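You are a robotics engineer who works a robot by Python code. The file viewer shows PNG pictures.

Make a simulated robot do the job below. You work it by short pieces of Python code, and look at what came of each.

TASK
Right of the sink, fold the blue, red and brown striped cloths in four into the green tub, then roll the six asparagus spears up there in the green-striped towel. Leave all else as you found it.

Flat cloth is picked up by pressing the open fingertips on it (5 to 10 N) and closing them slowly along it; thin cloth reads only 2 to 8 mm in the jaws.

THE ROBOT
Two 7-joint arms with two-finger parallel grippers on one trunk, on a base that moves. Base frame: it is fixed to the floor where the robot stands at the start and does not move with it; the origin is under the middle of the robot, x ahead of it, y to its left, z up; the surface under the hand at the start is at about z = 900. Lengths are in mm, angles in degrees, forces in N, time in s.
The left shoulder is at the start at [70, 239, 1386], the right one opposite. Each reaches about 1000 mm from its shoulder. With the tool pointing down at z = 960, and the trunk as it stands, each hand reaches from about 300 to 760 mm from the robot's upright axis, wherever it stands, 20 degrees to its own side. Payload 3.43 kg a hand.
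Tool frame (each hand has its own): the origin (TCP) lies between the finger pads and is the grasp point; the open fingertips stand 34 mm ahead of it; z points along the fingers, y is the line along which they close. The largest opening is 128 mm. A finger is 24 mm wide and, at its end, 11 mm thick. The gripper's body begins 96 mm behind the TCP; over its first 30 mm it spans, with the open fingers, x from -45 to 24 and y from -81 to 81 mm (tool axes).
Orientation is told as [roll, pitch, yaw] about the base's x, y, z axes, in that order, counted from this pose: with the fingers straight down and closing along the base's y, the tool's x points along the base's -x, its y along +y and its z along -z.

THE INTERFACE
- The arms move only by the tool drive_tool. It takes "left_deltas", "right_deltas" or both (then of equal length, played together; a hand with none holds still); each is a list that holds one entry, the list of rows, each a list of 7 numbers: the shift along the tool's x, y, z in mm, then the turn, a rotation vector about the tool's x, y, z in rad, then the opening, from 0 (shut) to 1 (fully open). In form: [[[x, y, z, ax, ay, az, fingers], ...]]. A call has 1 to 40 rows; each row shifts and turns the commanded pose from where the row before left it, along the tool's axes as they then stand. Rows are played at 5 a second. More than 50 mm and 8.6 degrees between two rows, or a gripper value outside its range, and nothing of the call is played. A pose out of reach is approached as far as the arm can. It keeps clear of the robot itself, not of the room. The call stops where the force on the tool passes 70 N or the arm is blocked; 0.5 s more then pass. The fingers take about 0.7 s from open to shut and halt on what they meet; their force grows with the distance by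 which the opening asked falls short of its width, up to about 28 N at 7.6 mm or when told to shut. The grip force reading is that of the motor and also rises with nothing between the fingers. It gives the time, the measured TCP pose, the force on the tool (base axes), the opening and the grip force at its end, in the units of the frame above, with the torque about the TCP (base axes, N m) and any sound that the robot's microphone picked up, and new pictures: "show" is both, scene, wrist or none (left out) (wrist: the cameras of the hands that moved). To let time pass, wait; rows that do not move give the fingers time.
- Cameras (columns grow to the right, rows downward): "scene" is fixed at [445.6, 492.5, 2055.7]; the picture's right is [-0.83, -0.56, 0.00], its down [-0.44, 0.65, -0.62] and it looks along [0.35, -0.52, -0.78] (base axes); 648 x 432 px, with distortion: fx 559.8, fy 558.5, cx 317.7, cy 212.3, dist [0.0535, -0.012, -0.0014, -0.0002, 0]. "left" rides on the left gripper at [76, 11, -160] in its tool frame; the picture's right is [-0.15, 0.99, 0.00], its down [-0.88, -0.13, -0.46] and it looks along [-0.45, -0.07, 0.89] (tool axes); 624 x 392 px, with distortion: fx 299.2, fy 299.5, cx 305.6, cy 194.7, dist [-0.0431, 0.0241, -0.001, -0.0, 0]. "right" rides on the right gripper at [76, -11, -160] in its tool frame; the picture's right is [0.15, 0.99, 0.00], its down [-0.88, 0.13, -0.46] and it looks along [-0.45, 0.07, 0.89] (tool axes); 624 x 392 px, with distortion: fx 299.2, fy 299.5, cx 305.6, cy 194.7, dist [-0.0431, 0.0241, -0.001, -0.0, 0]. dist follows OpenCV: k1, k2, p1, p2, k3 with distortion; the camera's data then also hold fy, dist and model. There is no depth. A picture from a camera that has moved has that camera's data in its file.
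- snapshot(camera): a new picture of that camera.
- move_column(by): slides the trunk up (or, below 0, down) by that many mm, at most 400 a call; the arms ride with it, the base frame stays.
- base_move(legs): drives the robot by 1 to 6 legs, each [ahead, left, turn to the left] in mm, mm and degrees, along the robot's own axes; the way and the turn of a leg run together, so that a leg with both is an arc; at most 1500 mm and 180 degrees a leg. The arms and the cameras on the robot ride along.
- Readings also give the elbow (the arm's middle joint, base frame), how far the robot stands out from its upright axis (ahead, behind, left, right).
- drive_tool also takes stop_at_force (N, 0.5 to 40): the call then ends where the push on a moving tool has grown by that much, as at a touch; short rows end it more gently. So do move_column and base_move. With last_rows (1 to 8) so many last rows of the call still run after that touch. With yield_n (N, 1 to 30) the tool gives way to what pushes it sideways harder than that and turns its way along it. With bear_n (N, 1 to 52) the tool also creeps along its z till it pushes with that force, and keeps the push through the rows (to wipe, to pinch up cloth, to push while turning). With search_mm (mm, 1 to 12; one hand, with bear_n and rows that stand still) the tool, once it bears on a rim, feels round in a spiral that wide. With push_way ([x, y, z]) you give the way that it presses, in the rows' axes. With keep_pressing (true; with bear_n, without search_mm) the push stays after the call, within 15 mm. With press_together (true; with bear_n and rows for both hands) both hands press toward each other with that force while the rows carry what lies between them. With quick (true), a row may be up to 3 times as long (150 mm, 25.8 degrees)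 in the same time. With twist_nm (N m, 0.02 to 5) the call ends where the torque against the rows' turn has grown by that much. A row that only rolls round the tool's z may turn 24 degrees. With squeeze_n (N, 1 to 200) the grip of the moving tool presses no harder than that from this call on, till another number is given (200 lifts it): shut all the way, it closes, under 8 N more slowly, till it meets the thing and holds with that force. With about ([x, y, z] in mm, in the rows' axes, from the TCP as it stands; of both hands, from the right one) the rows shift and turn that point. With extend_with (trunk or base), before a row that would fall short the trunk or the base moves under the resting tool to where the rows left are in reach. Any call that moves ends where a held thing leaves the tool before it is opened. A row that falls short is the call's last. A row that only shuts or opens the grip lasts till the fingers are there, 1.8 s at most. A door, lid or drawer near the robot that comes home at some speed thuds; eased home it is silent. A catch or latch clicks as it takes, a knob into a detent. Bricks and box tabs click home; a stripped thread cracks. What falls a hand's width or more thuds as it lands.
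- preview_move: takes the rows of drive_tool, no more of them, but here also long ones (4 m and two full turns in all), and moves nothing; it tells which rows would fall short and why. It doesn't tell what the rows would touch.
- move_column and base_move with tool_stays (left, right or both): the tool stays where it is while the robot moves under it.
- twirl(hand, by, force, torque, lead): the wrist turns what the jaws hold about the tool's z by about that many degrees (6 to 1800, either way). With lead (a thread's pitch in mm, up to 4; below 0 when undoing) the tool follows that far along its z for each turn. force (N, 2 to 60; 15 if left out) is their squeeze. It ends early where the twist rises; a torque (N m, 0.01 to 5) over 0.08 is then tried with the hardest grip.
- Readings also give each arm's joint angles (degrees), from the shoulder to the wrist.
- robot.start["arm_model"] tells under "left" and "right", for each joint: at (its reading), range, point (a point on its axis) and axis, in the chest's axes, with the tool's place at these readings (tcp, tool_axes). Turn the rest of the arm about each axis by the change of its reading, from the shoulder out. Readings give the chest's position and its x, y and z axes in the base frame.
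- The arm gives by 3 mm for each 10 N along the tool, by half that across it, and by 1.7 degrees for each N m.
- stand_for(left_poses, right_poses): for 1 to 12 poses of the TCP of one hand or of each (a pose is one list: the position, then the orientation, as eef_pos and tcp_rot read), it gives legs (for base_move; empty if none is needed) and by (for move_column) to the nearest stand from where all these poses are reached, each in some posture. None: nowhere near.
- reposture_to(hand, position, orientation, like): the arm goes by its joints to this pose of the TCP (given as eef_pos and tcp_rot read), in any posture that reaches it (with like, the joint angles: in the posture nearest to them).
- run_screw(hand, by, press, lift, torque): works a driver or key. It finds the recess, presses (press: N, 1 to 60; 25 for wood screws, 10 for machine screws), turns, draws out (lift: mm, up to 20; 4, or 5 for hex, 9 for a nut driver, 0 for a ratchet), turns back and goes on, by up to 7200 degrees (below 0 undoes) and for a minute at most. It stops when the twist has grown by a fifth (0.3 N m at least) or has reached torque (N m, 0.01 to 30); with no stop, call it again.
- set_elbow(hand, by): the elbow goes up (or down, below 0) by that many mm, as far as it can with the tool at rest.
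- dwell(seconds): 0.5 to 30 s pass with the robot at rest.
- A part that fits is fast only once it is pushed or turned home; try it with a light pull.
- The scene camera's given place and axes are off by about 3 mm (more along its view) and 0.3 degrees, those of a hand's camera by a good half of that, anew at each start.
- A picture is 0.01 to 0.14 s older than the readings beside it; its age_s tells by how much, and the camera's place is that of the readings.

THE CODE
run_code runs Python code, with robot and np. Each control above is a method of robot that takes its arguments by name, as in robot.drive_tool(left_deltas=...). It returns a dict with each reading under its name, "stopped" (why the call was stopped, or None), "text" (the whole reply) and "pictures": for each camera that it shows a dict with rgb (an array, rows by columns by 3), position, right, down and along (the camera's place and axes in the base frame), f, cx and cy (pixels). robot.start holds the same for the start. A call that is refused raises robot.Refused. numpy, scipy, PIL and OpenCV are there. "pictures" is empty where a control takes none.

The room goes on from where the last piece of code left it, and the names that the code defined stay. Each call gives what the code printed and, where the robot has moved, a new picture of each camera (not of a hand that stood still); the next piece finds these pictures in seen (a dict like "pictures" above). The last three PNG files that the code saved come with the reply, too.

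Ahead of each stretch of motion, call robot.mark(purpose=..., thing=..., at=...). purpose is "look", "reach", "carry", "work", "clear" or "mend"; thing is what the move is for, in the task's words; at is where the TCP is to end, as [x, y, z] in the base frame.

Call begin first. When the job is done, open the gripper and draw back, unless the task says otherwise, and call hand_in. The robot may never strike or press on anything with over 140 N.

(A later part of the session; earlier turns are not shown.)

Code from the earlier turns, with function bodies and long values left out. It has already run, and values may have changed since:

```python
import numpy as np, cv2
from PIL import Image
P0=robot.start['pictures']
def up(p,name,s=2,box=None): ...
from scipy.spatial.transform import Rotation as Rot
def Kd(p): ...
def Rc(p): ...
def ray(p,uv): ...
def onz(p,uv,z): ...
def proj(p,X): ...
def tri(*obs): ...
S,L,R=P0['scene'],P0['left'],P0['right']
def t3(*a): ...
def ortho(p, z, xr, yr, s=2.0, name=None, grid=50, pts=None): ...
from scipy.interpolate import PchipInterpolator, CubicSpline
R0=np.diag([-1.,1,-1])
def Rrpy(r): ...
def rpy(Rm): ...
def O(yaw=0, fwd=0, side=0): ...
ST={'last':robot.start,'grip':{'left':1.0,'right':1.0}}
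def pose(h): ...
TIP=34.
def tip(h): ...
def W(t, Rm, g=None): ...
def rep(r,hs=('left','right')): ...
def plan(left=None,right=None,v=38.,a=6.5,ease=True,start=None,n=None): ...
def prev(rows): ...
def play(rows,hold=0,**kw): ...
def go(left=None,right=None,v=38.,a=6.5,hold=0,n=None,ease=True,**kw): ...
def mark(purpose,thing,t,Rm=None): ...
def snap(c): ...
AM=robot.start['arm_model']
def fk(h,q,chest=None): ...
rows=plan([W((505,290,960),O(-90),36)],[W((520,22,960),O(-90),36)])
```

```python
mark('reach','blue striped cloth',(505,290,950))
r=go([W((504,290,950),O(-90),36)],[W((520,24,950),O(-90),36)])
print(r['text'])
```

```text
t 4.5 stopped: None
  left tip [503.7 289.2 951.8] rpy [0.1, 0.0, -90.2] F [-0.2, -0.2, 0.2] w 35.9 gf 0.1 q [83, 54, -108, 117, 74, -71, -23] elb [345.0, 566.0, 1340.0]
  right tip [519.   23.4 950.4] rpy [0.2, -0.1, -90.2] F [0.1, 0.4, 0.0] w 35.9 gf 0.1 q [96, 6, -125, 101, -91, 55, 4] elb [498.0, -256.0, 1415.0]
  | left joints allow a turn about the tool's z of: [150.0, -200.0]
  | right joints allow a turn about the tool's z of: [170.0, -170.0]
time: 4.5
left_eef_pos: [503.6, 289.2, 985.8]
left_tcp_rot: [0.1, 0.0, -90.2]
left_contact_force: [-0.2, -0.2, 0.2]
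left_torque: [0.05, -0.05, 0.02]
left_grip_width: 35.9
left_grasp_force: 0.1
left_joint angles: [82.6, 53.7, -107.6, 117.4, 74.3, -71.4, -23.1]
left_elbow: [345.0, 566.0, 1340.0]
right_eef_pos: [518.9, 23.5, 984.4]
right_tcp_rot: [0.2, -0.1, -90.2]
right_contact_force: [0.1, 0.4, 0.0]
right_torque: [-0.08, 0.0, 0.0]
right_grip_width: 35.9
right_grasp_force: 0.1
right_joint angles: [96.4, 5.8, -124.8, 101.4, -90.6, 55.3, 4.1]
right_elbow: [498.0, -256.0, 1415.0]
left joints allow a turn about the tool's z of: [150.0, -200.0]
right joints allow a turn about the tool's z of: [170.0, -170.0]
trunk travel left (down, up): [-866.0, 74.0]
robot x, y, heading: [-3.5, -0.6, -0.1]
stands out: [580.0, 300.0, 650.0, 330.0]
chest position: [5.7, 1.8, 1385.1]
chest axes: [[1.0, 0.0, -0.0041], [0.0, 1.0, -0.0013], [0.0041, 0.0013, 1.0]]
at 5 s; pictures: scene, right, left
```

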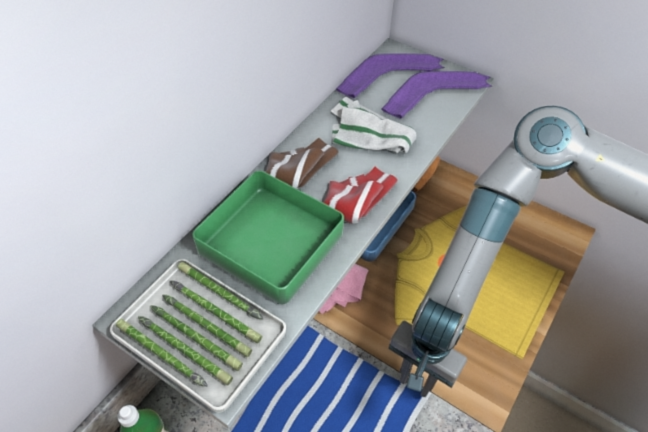

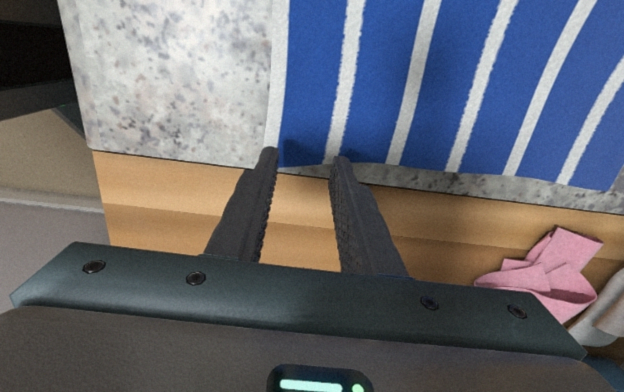

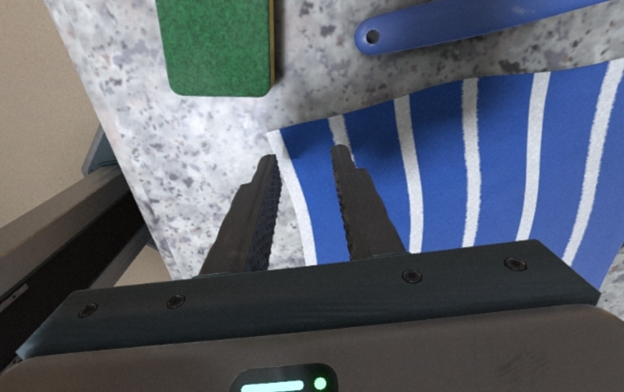

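```python
def foot(t,Rm,w):
    out=[]
    for sg in (-1,1):
        out.append([t+Rm[:,0]*a+Rm[:,1]*sg*(w/2+b) for a,b in ((-12,0),(12,0),(12,11),(-12,11))])
    return out
def view(p,z,xr,yr,s,name=None,feet=(),grid=20,pts=None):
    im=ortho(p,z,xr,yr,s,None,grid,pts)
    for t,Rm,w in feet:
        for f in foot(np.array(t,float),Rm,w):
            q=np.array([[(yr[1]-a[1])*s,(xr[1]-a[0])*s] for a in f]).round().astype(np.int32)
            cv2.polylines(im,[q],True,(255,60,0),2)
    if name: Image.fromarray(im).save(name)
    return im
def here(h): return (tip(h),pose(h)[1],ST['last'][h+'_grip_width'])
def side(ims,name):
    H=max(i.shape[0] for i in ims)
    Image.fromarray(np.hstack([np.pad(i,((0,H-i.shape[0]),(0,6),(0,0))) for i in ims])).save(name)
A1=dict(seen)
a=view(seen['left'],902,(440,600),(220,380),4,None,[here('left')])
b=view(seen['right'],902,(440,600),(-60,100),4,None,[here('right')])
side([a,b],'a.png')
print(tri((seen['left'],(266,132)),(L,t3(1073,344)),(R,t3(1543,313))))
up(seen['right'],'r.png',2.5)
```

```text
(array([473.9, 307.1, 908.7]), [0.8, 2.8, 2.9])
at 5 s; pictures: a.png, r.png
```

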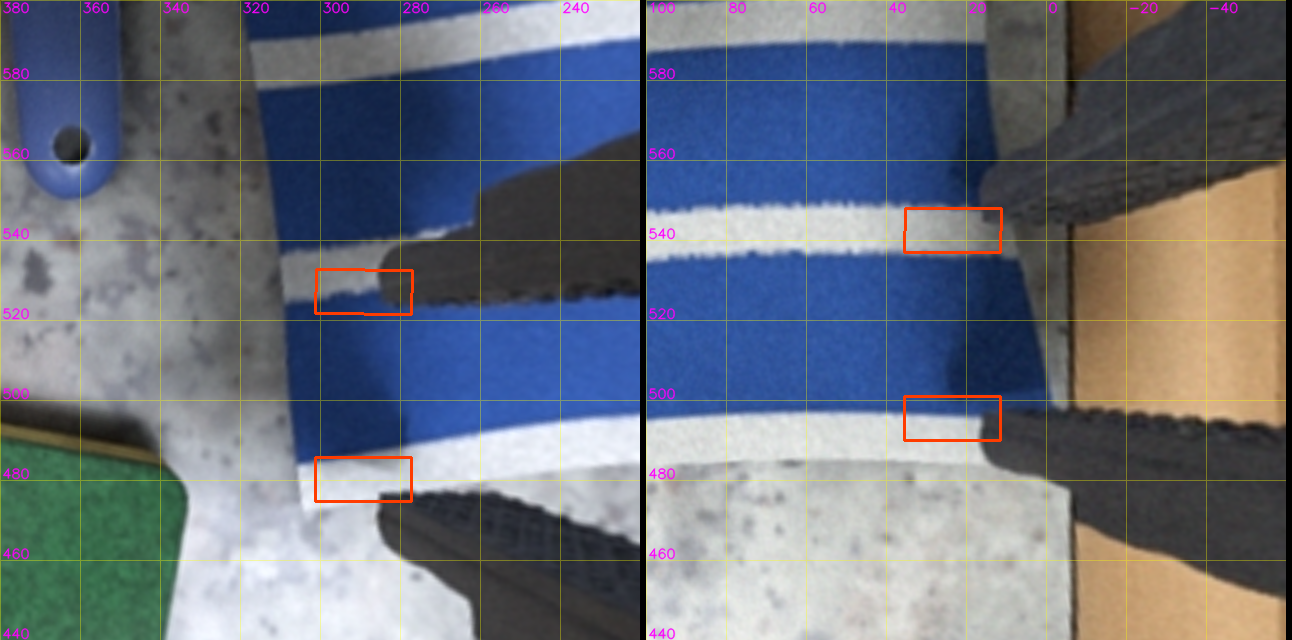

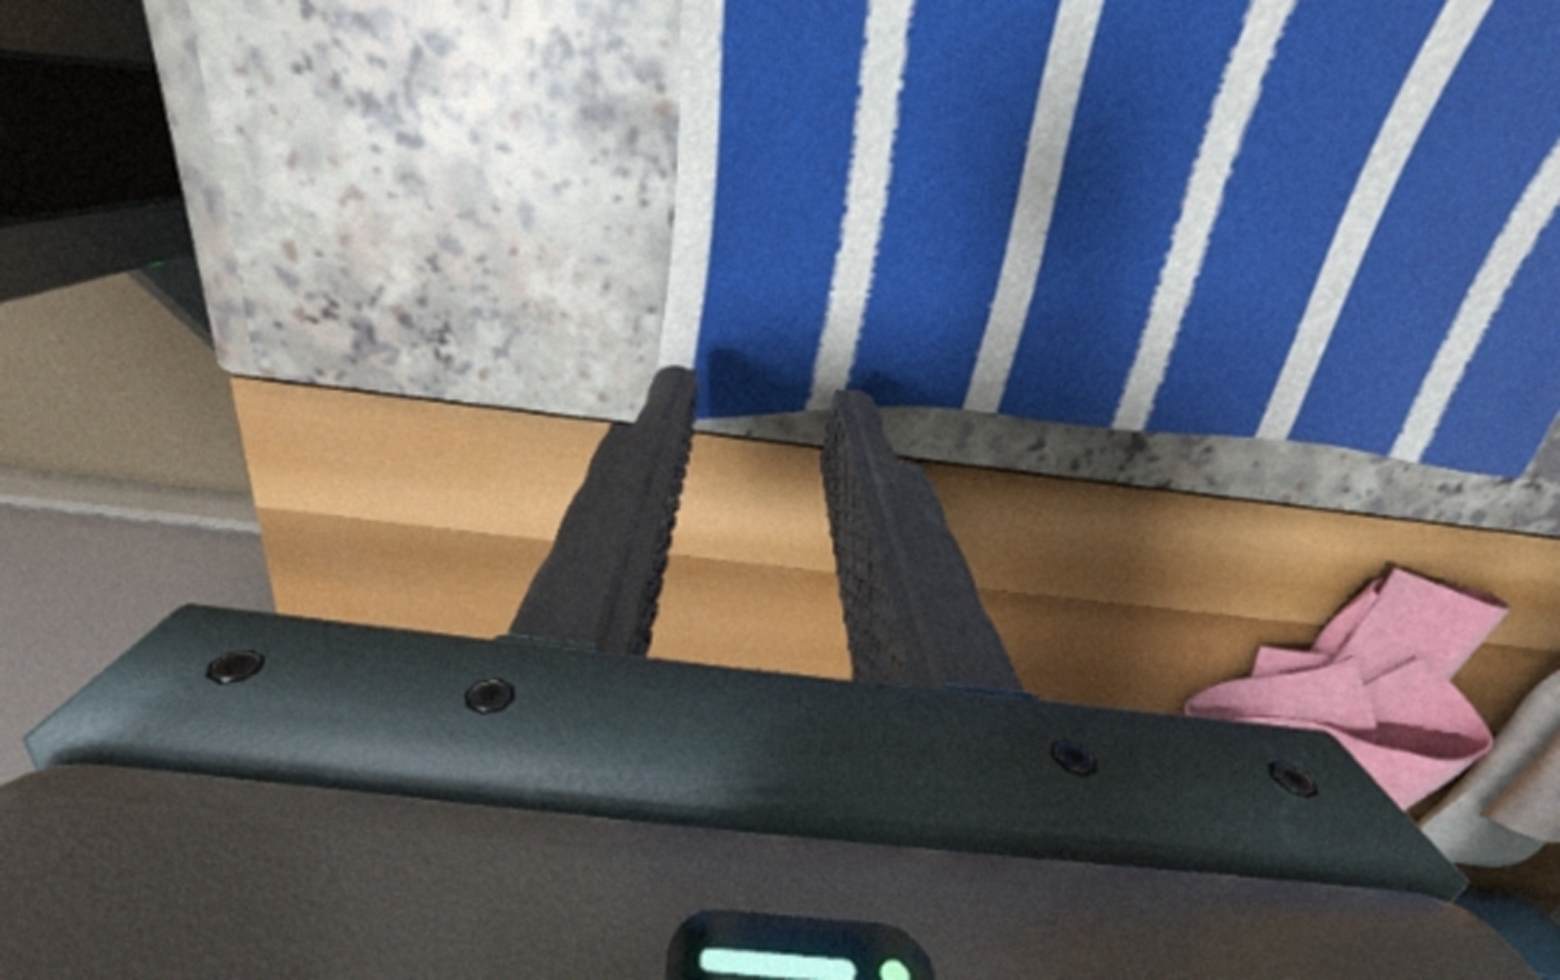

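```python
mark('reach','blue striped cloth',(504,289,903))
r=go([W((504,289,917),O(-90),36)],[W((515,24,917),O(-90),36)],v=20)
def still(hs,n,g=None):
    return {h:[[0,0,0,0,0,0,ST['grip'][h] if g is None else g/128.]]*n for h in hs}
r=play(still(('left','right'),5),bear_n=7)
print(r['text'])
```

```text
t 5.8 stopped: None
  left tip [503.5 289.5 916.8] rpy [0.0, 0.0, -89.7] F [0.4, -0.5, 0.9] w 35.9 gf 0.1 q [80, 52, -110, 115, 72, -68, -23] elb [350.0, 560.0, 1325.0]
  right tip [515.1  24.5 917. ] rpy [-0.2, 0.2, -89.7] F [0.5, 0.0, 0.5] w 35.9 gf 0.0 q [93, 5, -126, 99, -93, 54, 4] elb [499.0, -251.0, 1389.0]
  | left joints allow a turn about the tool's z of: [150.0, -200.0]
  | right joints allow a turn about the tool's z of: [170.0, -170.0]
t 7.0 stopped: None
  left tip [503.8 289.5 916.4] rpy [0.0, 0.0, -89.7] F [-0.3, 0.0, 6.2] w 36.1 gf 0.1 q [80, 52, -110, 114, 72, -68, -23] elb [350.0, 559.0, 1324.0]
  right tip [515.1  24.6 915.8] rpy [-0.2, 0.2, -89.7] F [0.9, -0.8, 8.9] w 35.9 gf 0.0 q [93, 5, -126, 99, -93, 54, 4] elb [500.0, -250.0, 1387.0]
  | left_mean force: [0.15, 0.05, 5.29]
  | right_mean force: [0.81, -0.42, 5.53]
  | left joints allow a turn about the tool's z of: [150.0, -200.0]
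  | right joints allow a turn about the tool's z of: [170.0, -170.0]
time: 7.0
left_eef_pos: [503.8, 289.5, 950.4]
left_tcp_rot: [0.0, 0.0, -89.7]
left_contact_force: [-0.3, 0.0, 6.2]
left_mean force: [0.15, 0.05, 5.29]
left_torque: [0.09, 0.1, 0.01]
left_grip_width: 36.1
left_grasp_force: 0.1
left_joint angles: [79.7, 52.2, -109.5, 114.4, 71.6, -68.0, -22.8]
left_elbow: [350.0, 559.0, 1324.0]
right_eef_pos: [515.2, 24.5, 949.8]
right_tcp_rot: [-0.2, 0.2, -89.7]
right_contact_force: [0.9, -0.8, 8.9]
right_mean force: [0.81, -0.42, 5.53]
right_torque: [-0.06, 0.03, 0.02]
right_grip_width: 35.9
right_grasp_force: 0.0
right_joint angles: [92.7, 5.0, -126.3, 99.0, -93.3, 53.7, 4.0]
right_elbow: [500.0, -250.0, 1387.0]
left joints allow a turn about the tool's z of: [150.0, -200.0]
right joints allow a turn about the tool's z of: [170.0, -170.0]
trunk travel left (down, up): [-866.0, 74.0]
robot x, y, heading: [-3.5, -0.6, -0.1]
stands out: [580.0, 300.0, 640.0, 320.0]
chest position: [4.5, 1.5, 1385.8]
chest axes: [[1.0, 0.0, -0.0032], [0.0, 1.0, -0.0011], [0.0032, 0.0011, 1.0]]
at 7 s; pictures: scene, right, left
```

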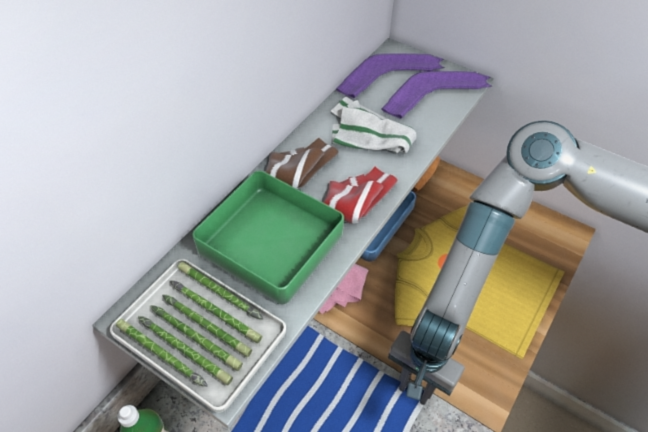

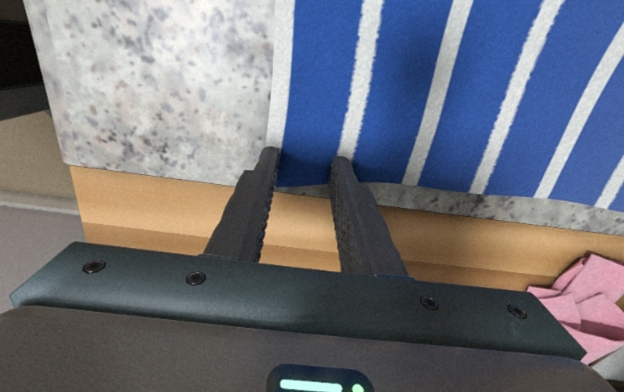

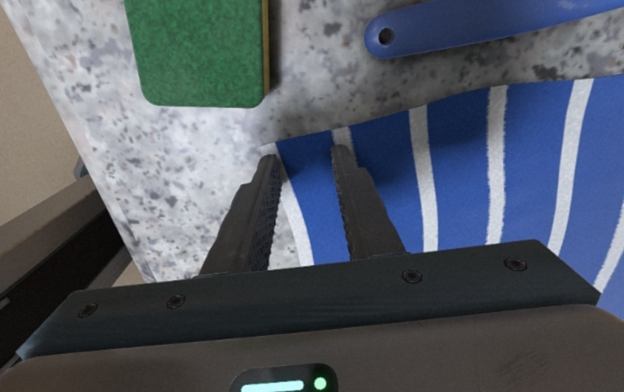

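```python
A2=dict(seen)
def closing(hs,w0,n=6,w1=0):
    return {h:[[0,0,0,0,0,0,float(g)/128] for g in np.linspace(w0,w1,n+1)[1:]] for h in hs}
mark('work','blue striped cloth',tip('left'))
r=play(closing(('left','right'),36,6),hold=2,bear_n=7,show='wrist')
def fing(p,h,name,s=3):
    t,Rm,w=here(h); im=cv2.resize(np.asarray(p['rgb']).astype(np.uint8),None,fx=s,fy=s,interpolation=cv2.INTER_CUBIC)
    for f in foot(t,Rm,w):
        q=((proj(p,f)+0.5)*s-0.5).round().astype(np.int32); cv2.polylines(im,[q],True,(255,60,0),1)
    return im[80*s:290*s,200*s:420*s]
side([fing(r['pictures']['left'],'left',None,4),fing(r['pictures']['right'],'right',None,4)],'a.png')
print(tri((A2['left'],(260.5,146)),(A1['left'],(266,132)),(L,t3(1073,344)),(R,t3(1543,313))))
```

```text
t 14.6 stopped: None
  left tip [504.1 289.1 916.4] rpy [-0.2, -0.1, -89.7] F [-0.9, -0.7, 7.8] w 7.5 gf 8.4 q [80, 52, -109, 114, 72, -68, -23] elb [350.0, 559.0, 1324.0]
  right tip [515.1  25.  915.9] rpy [-0.3, 0.4, -89.8] F [0.2, 1.4, 6.4] w 2.3 gf 28.5 q [93, 5, -126, 99, -93, 54, 4] elb [499.0, -252.0, 1386.0]
  | left_mean force: [-0.41, -0.57, 7.06]
  | right_mean force: [0.08, 1.11, 6.88]
  | left joints allow a turn about the tool's z of: [150.0, -200.0]
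  | right joints allow a turn about the tool's z of: [170.0, -170.0]
(array([474. , 306.8, 909.2]), [0.8, 0.4, 2.8, 3.0])
at 15 s; pictures: scene, right, left, a.png
```

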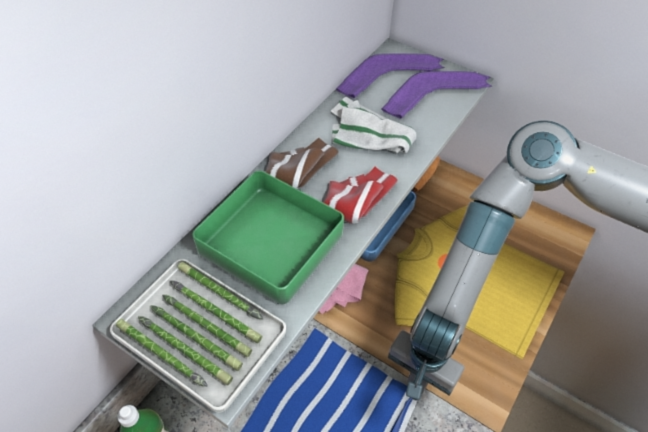

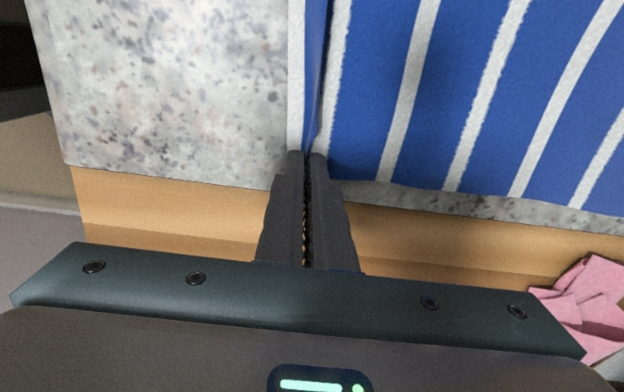

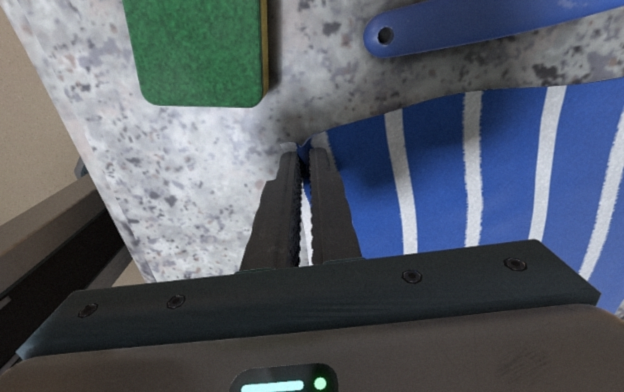

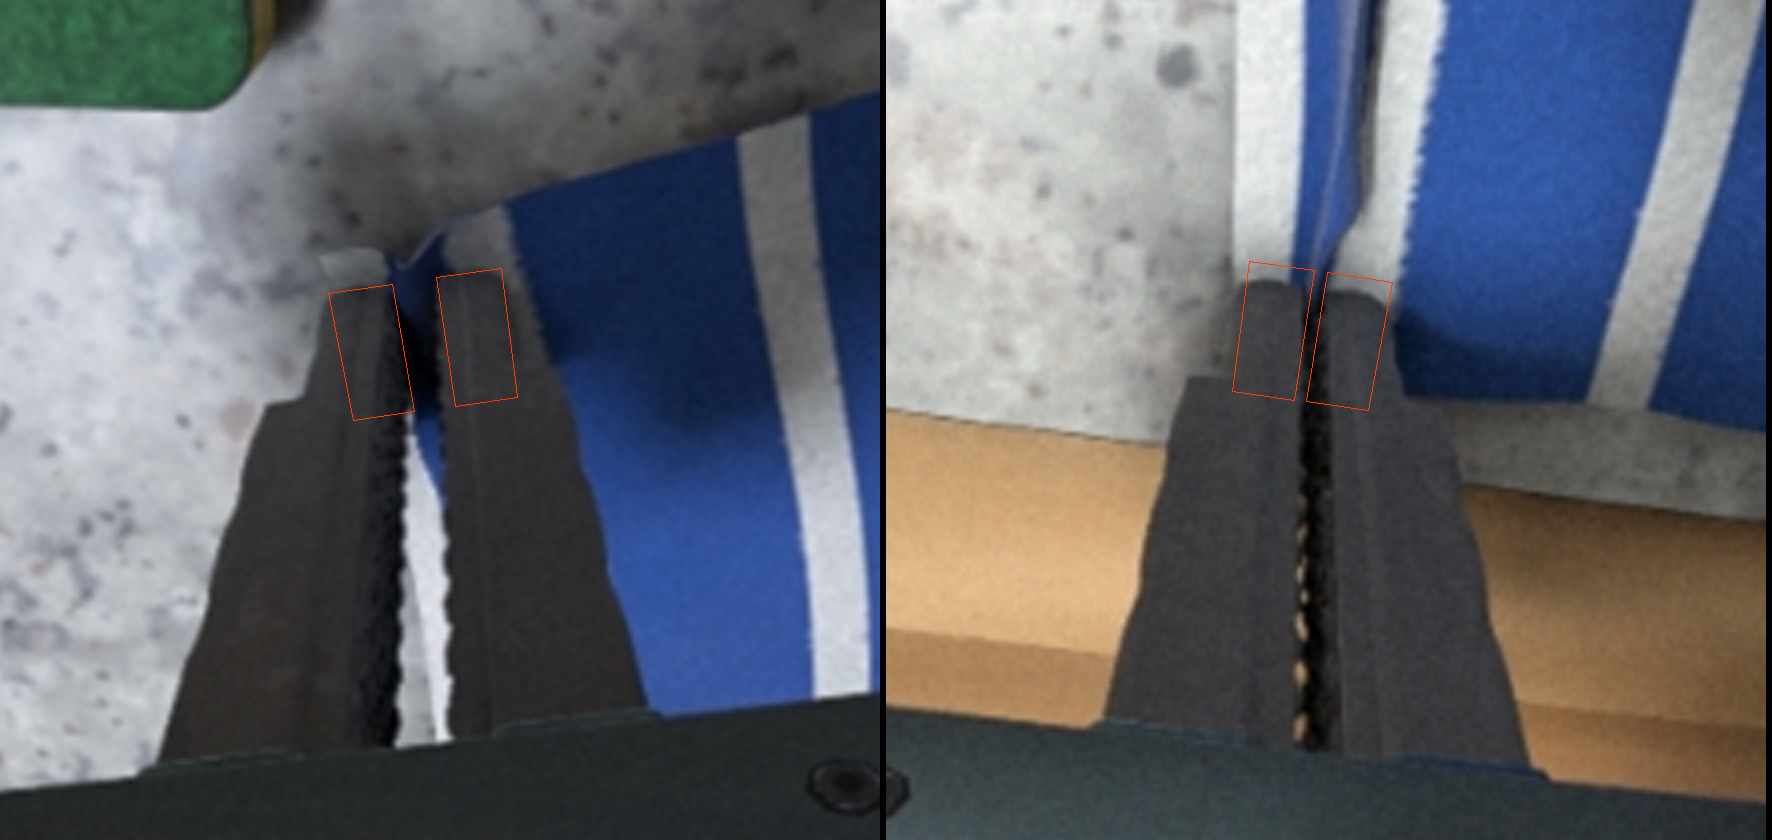

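```python
mark('work','blue striped cloth',(335,296,940))
r=go([W((490,290,935),O(-90),0),W((335,296,940),O(-90),0)],[W((500,25,935),O(-90),0),W((340,29,940),O(-90),0)],v=[12,25])
```

```text
t 17.2 stopped: None
  left tip [334.6 296.4 937.3] rpy [0.2, 0.1, -90.2] F [0.8, -1.4, -0.3] w 7.3 gf 8.6 q [75, 64, -114, 143, 55, -74, -5] elb [277.0, 610.0, 1318.0]
  right tip [339.6  29.1 936. ] rpy [0.0, -0.6, -89.9] F [0.8, 1.0, -0.1] w 2.3 gf 28.3 q [93, -1, -126, 125, -110, 60, 41] elb [498.0, -205.0, 1389.0]
  | left joints allow a turn about the tool's z of: [180.0, -180.0]
  | right joints allow a turn about the tool's z of: [160.0, -150.0]
at 17 s; pictures: scene, right, left
```

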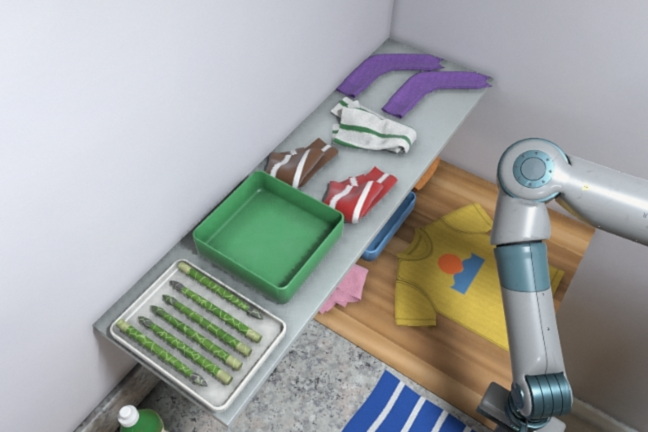

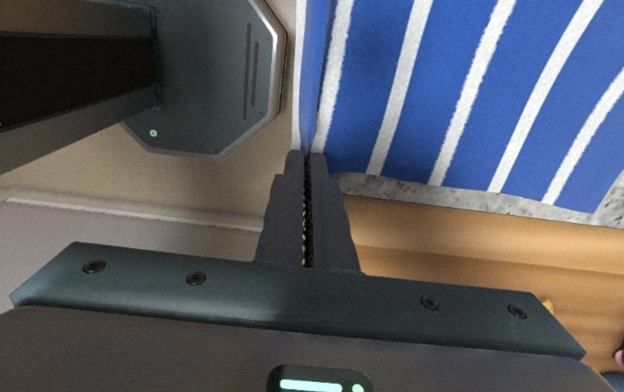

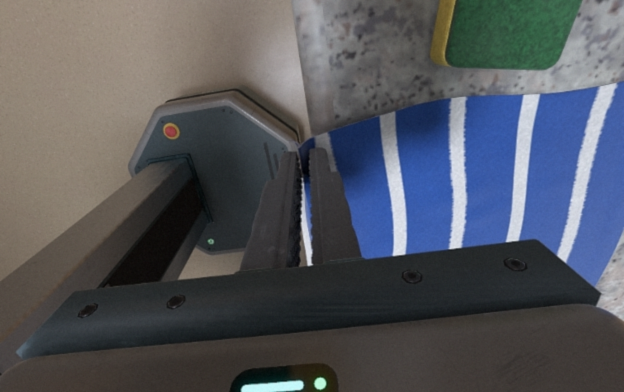

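```python
ZC=912
A3=dict(seen)
a=view(seen['left'],ZC,(300,700),(-40,380),1.5,None,grid=50)
b=view(seen['right'],ZC,(300,700),(-40,380),1.5,None,grid=50)
c=view(seen['scene'],ZC,(300,700),(-40,380),1.5,None,grid=50)
side([a,b,c],'a.png')
up(seen['right'],'r.png',2.5)
```

```text
at 17 s; pictures: a.png, r.png
```

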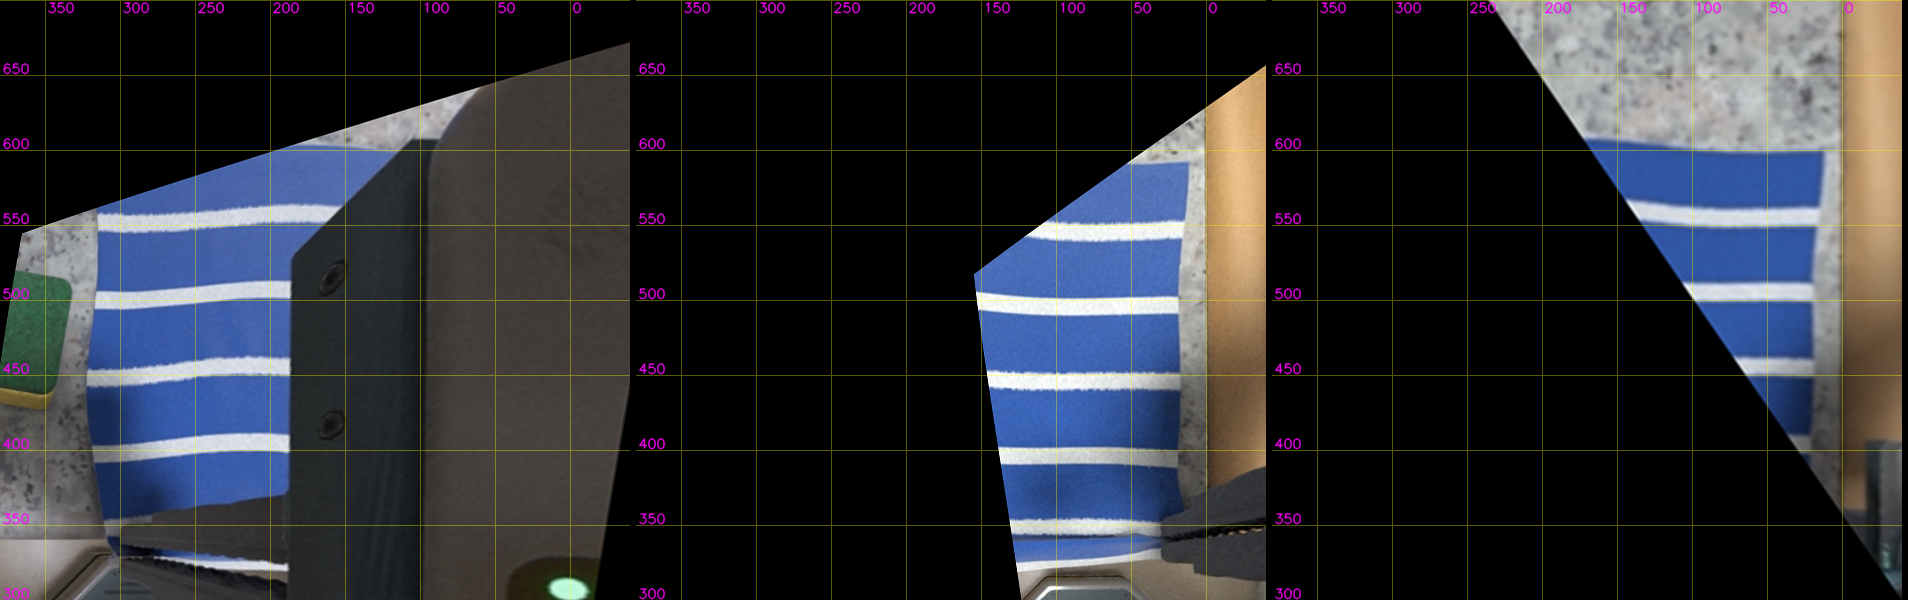

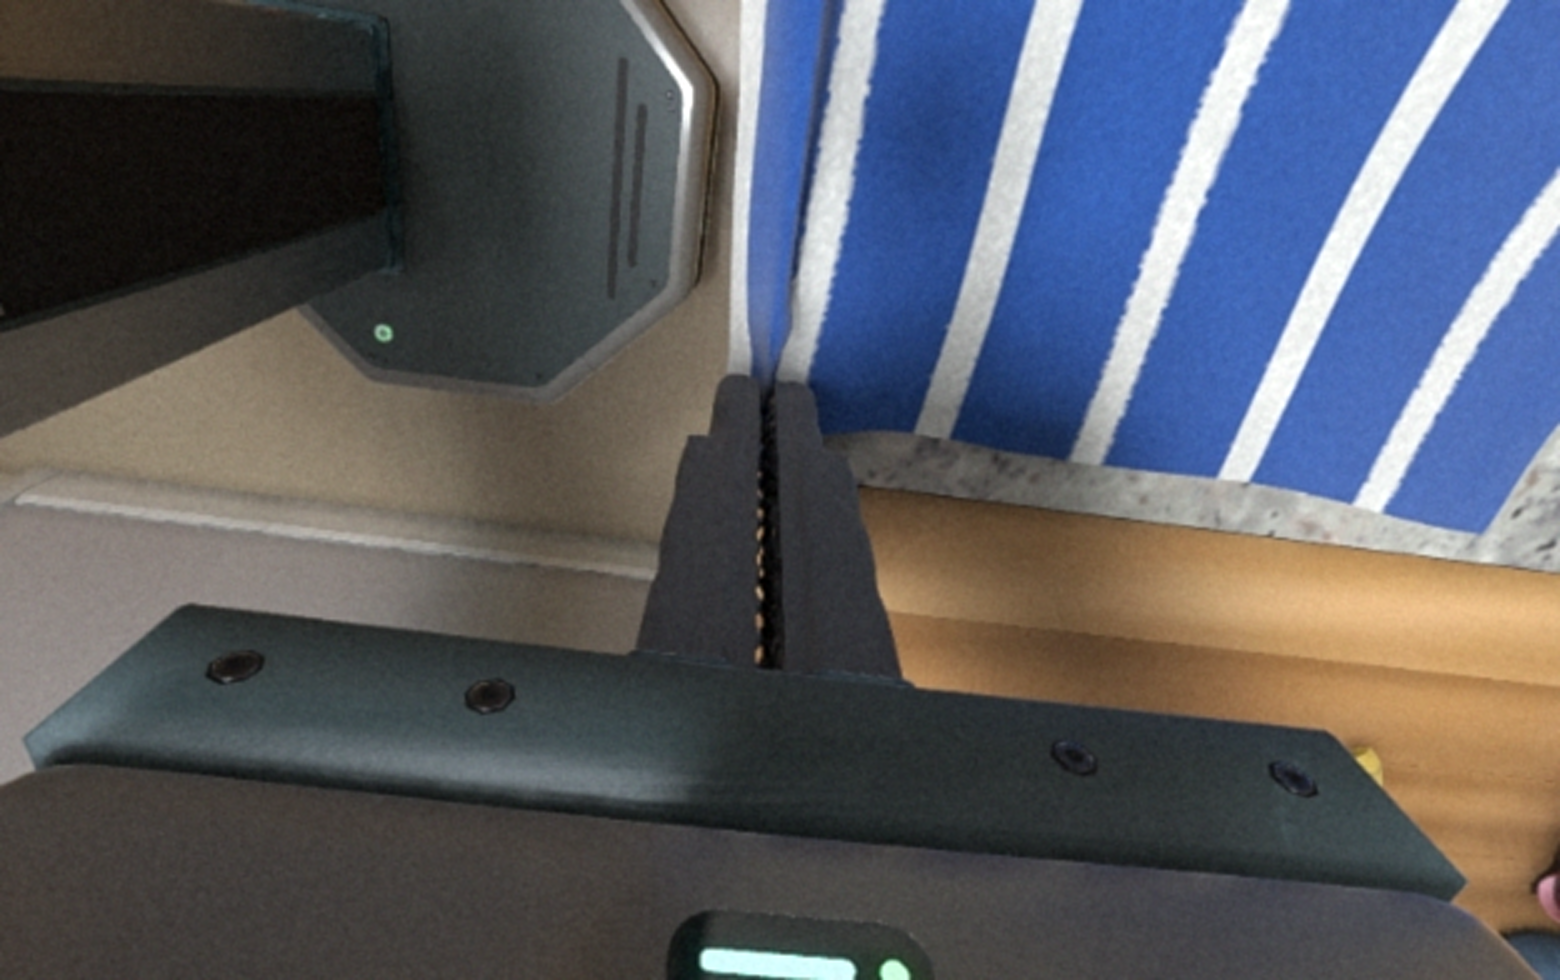

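```python
mark('work','blue striped cloth',(556,297,926))
def arc(y): return [W((385,y,985),O(-90),0),W((445,y,1005),O(-90,-5),0),W((510,y,975),O(-90,-12),0),W((556,y,926),O(-90,-18),0)]
r=go(arc(297),arc(30),v=20)
```

```text
t 21.1 stopped: None
  left tip [555.8 297.6 925.4] rpy [-18.1, 0.0, -89.8] F [0.6, -1.8, 0.1] w 7.3 gf 8.3 q [81, 42, -107, 88, 97, -79, -46] elb [404.0, 503.0, 1322.0]
  right tip [555.9  28.9 926.1] rpy [-17.9, 0.3, -90.2] F [0.7, 0.6, -0.1] w 2.3 gf 27.7 q [86, 5, -116, 74, -69, 70, -28] elb [497.0, -245.0, 1337.0]
  | left joints allow a turn about the tool's z of: [120.0, -220.0]
  | right joints allow a turn about the tool's z of: [210.0, -140.0]
at 21 s; pictures: scene, right, left
```

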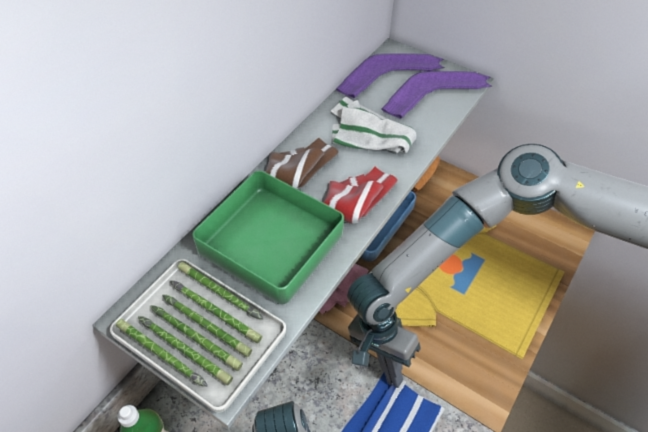

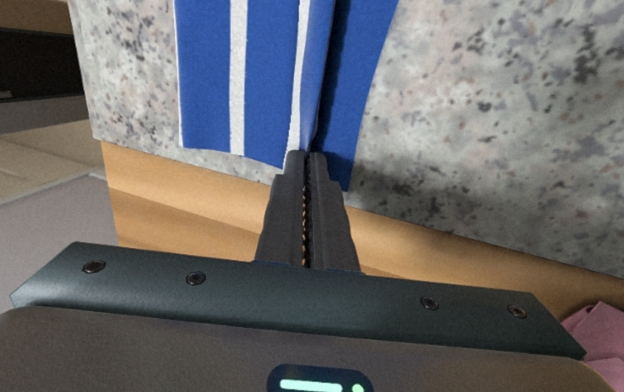

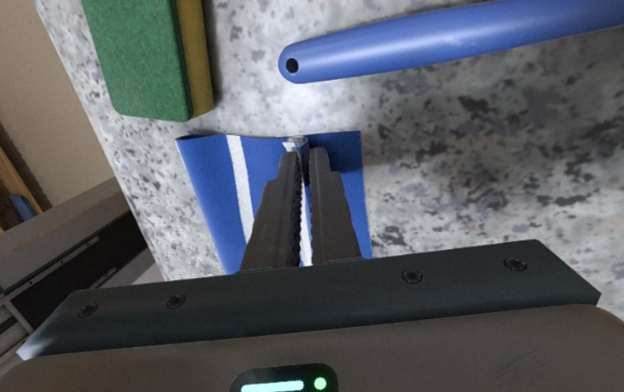

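```python
A4=dict(seen)
a=view(seen['left'],ZC,(400,660),(150,380),3.2,None,grid=50)
b=view(seen['right'],ZC,(400,660),(-20,200),3.2,None,grid=50)
side([a,b],'a.png')
side([fing(seen['left'],'left',None,4),fing(seen['right'],'right',None,4)],'b.png')
up(seen['scene'],'s.png',6,(320,340,470,432))
```

```text
at 21 s; pictures: a.png, b.png, s.png
```

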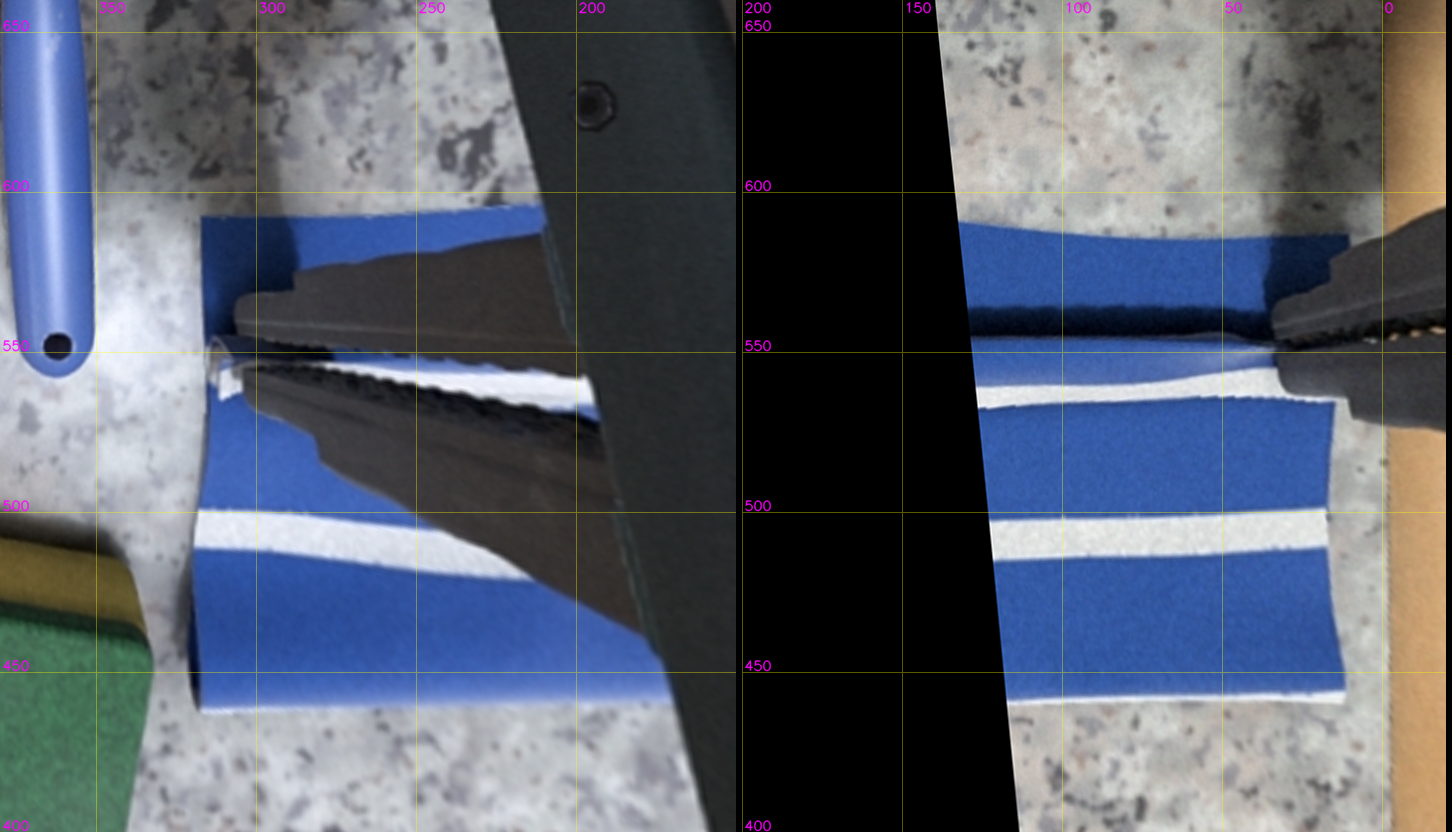

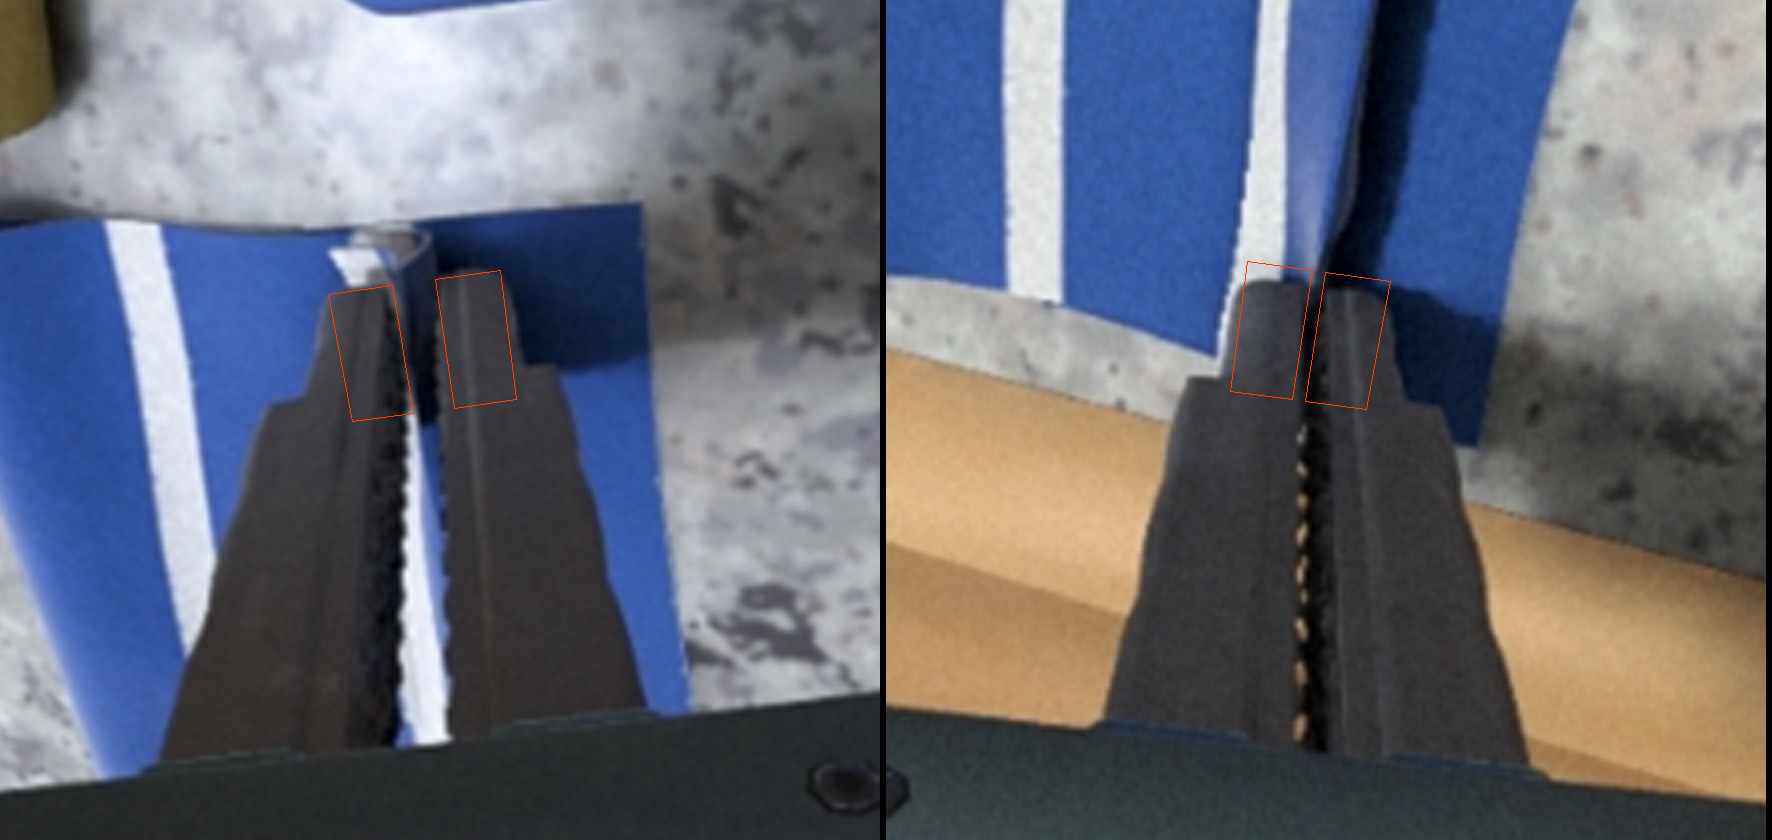

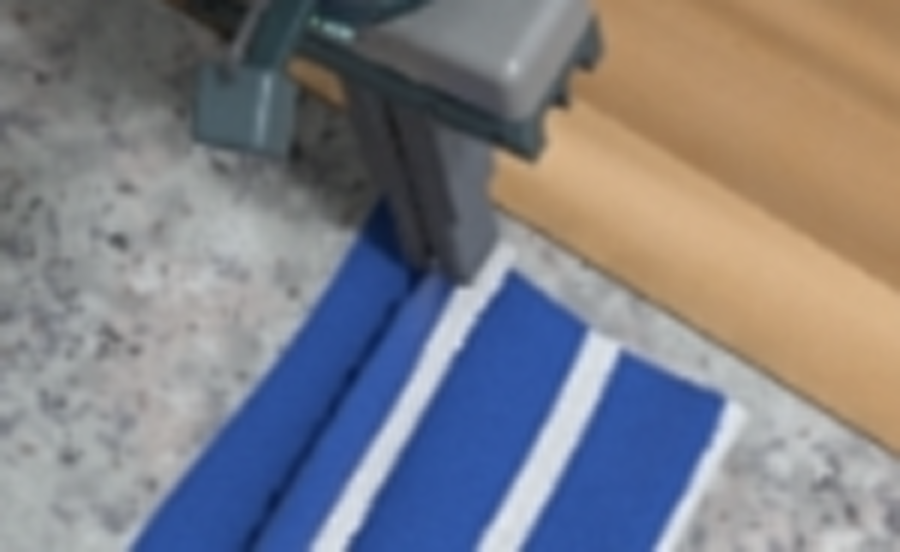

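```python
mark('clear','blue striped cloth',(570,297,930))
r=go([W((570,297,929),O(-90,-18),30)],[W((570,30,929),O(-90,-18),30)],n=4,hold=1)
side([fing(seen['left'],'left',None,4),fing(seen['right'],'right',None,4)],'b.png') if False else None
```

```text
t 22.3 stopped: None
  left tip [570.4 297.2 929.5] rpy [-17.9, 0.1, -90.3] F [0.0, -0.1, 0.2] w 30.2 gf 0.0 q [81, 41, -106, 85, 97, -80, -48] elb [410.0, 495.0, 1323.0]
  right tip [570.5  30.3 929.3] rpy [-18.2, 0.2, -89.8] F [0.2, -0.8, -0.3] w 30.4 gf 0.1 q [85, 4, -116, 70, -68, 72, -31] elb [497.0, -237.0, 1335.0]
  | left joints allow a turn about the tool's z of: [120.0, -220.0]
  | right joints allow a turn about the tool's z of: [220.0, -140.0]
at 22 s; pictures: scene, right, left
```

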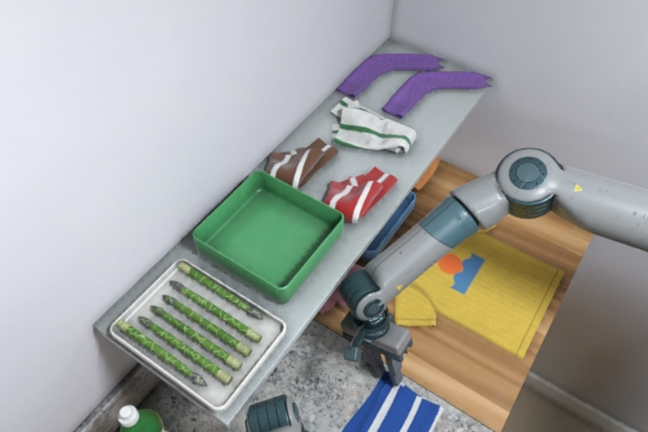

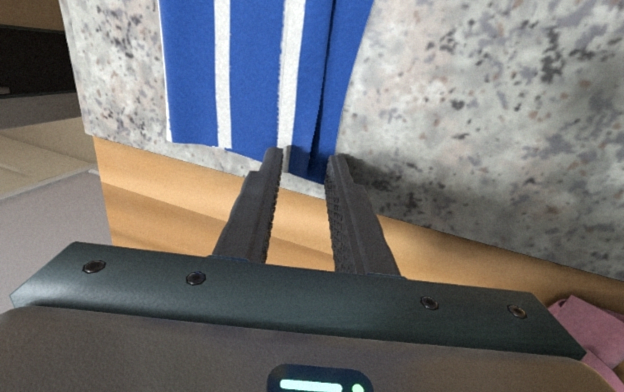

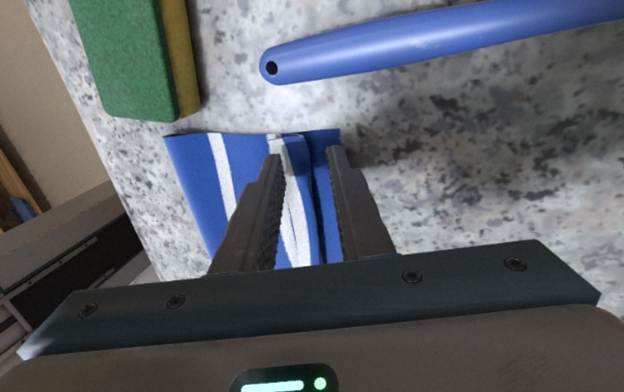

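```python
A5=dict(seen)
a=view(seen['left'],ZC+4,(400,660),(150,380),3.2,None,[here('left')],grid=50)
b=view(seen['right'],ZC+4,(400,660),(-20,200),3.2,None,[here('right')],grid=50)
side([a,b],'a.png')
up(seen['left'],'l.png',7,(200,110,400,280))
up(seen['right'],'r.png',7,(200,60,400,230))
```

```text
at 22 s; pictures: a.png, l.png, r.png
```

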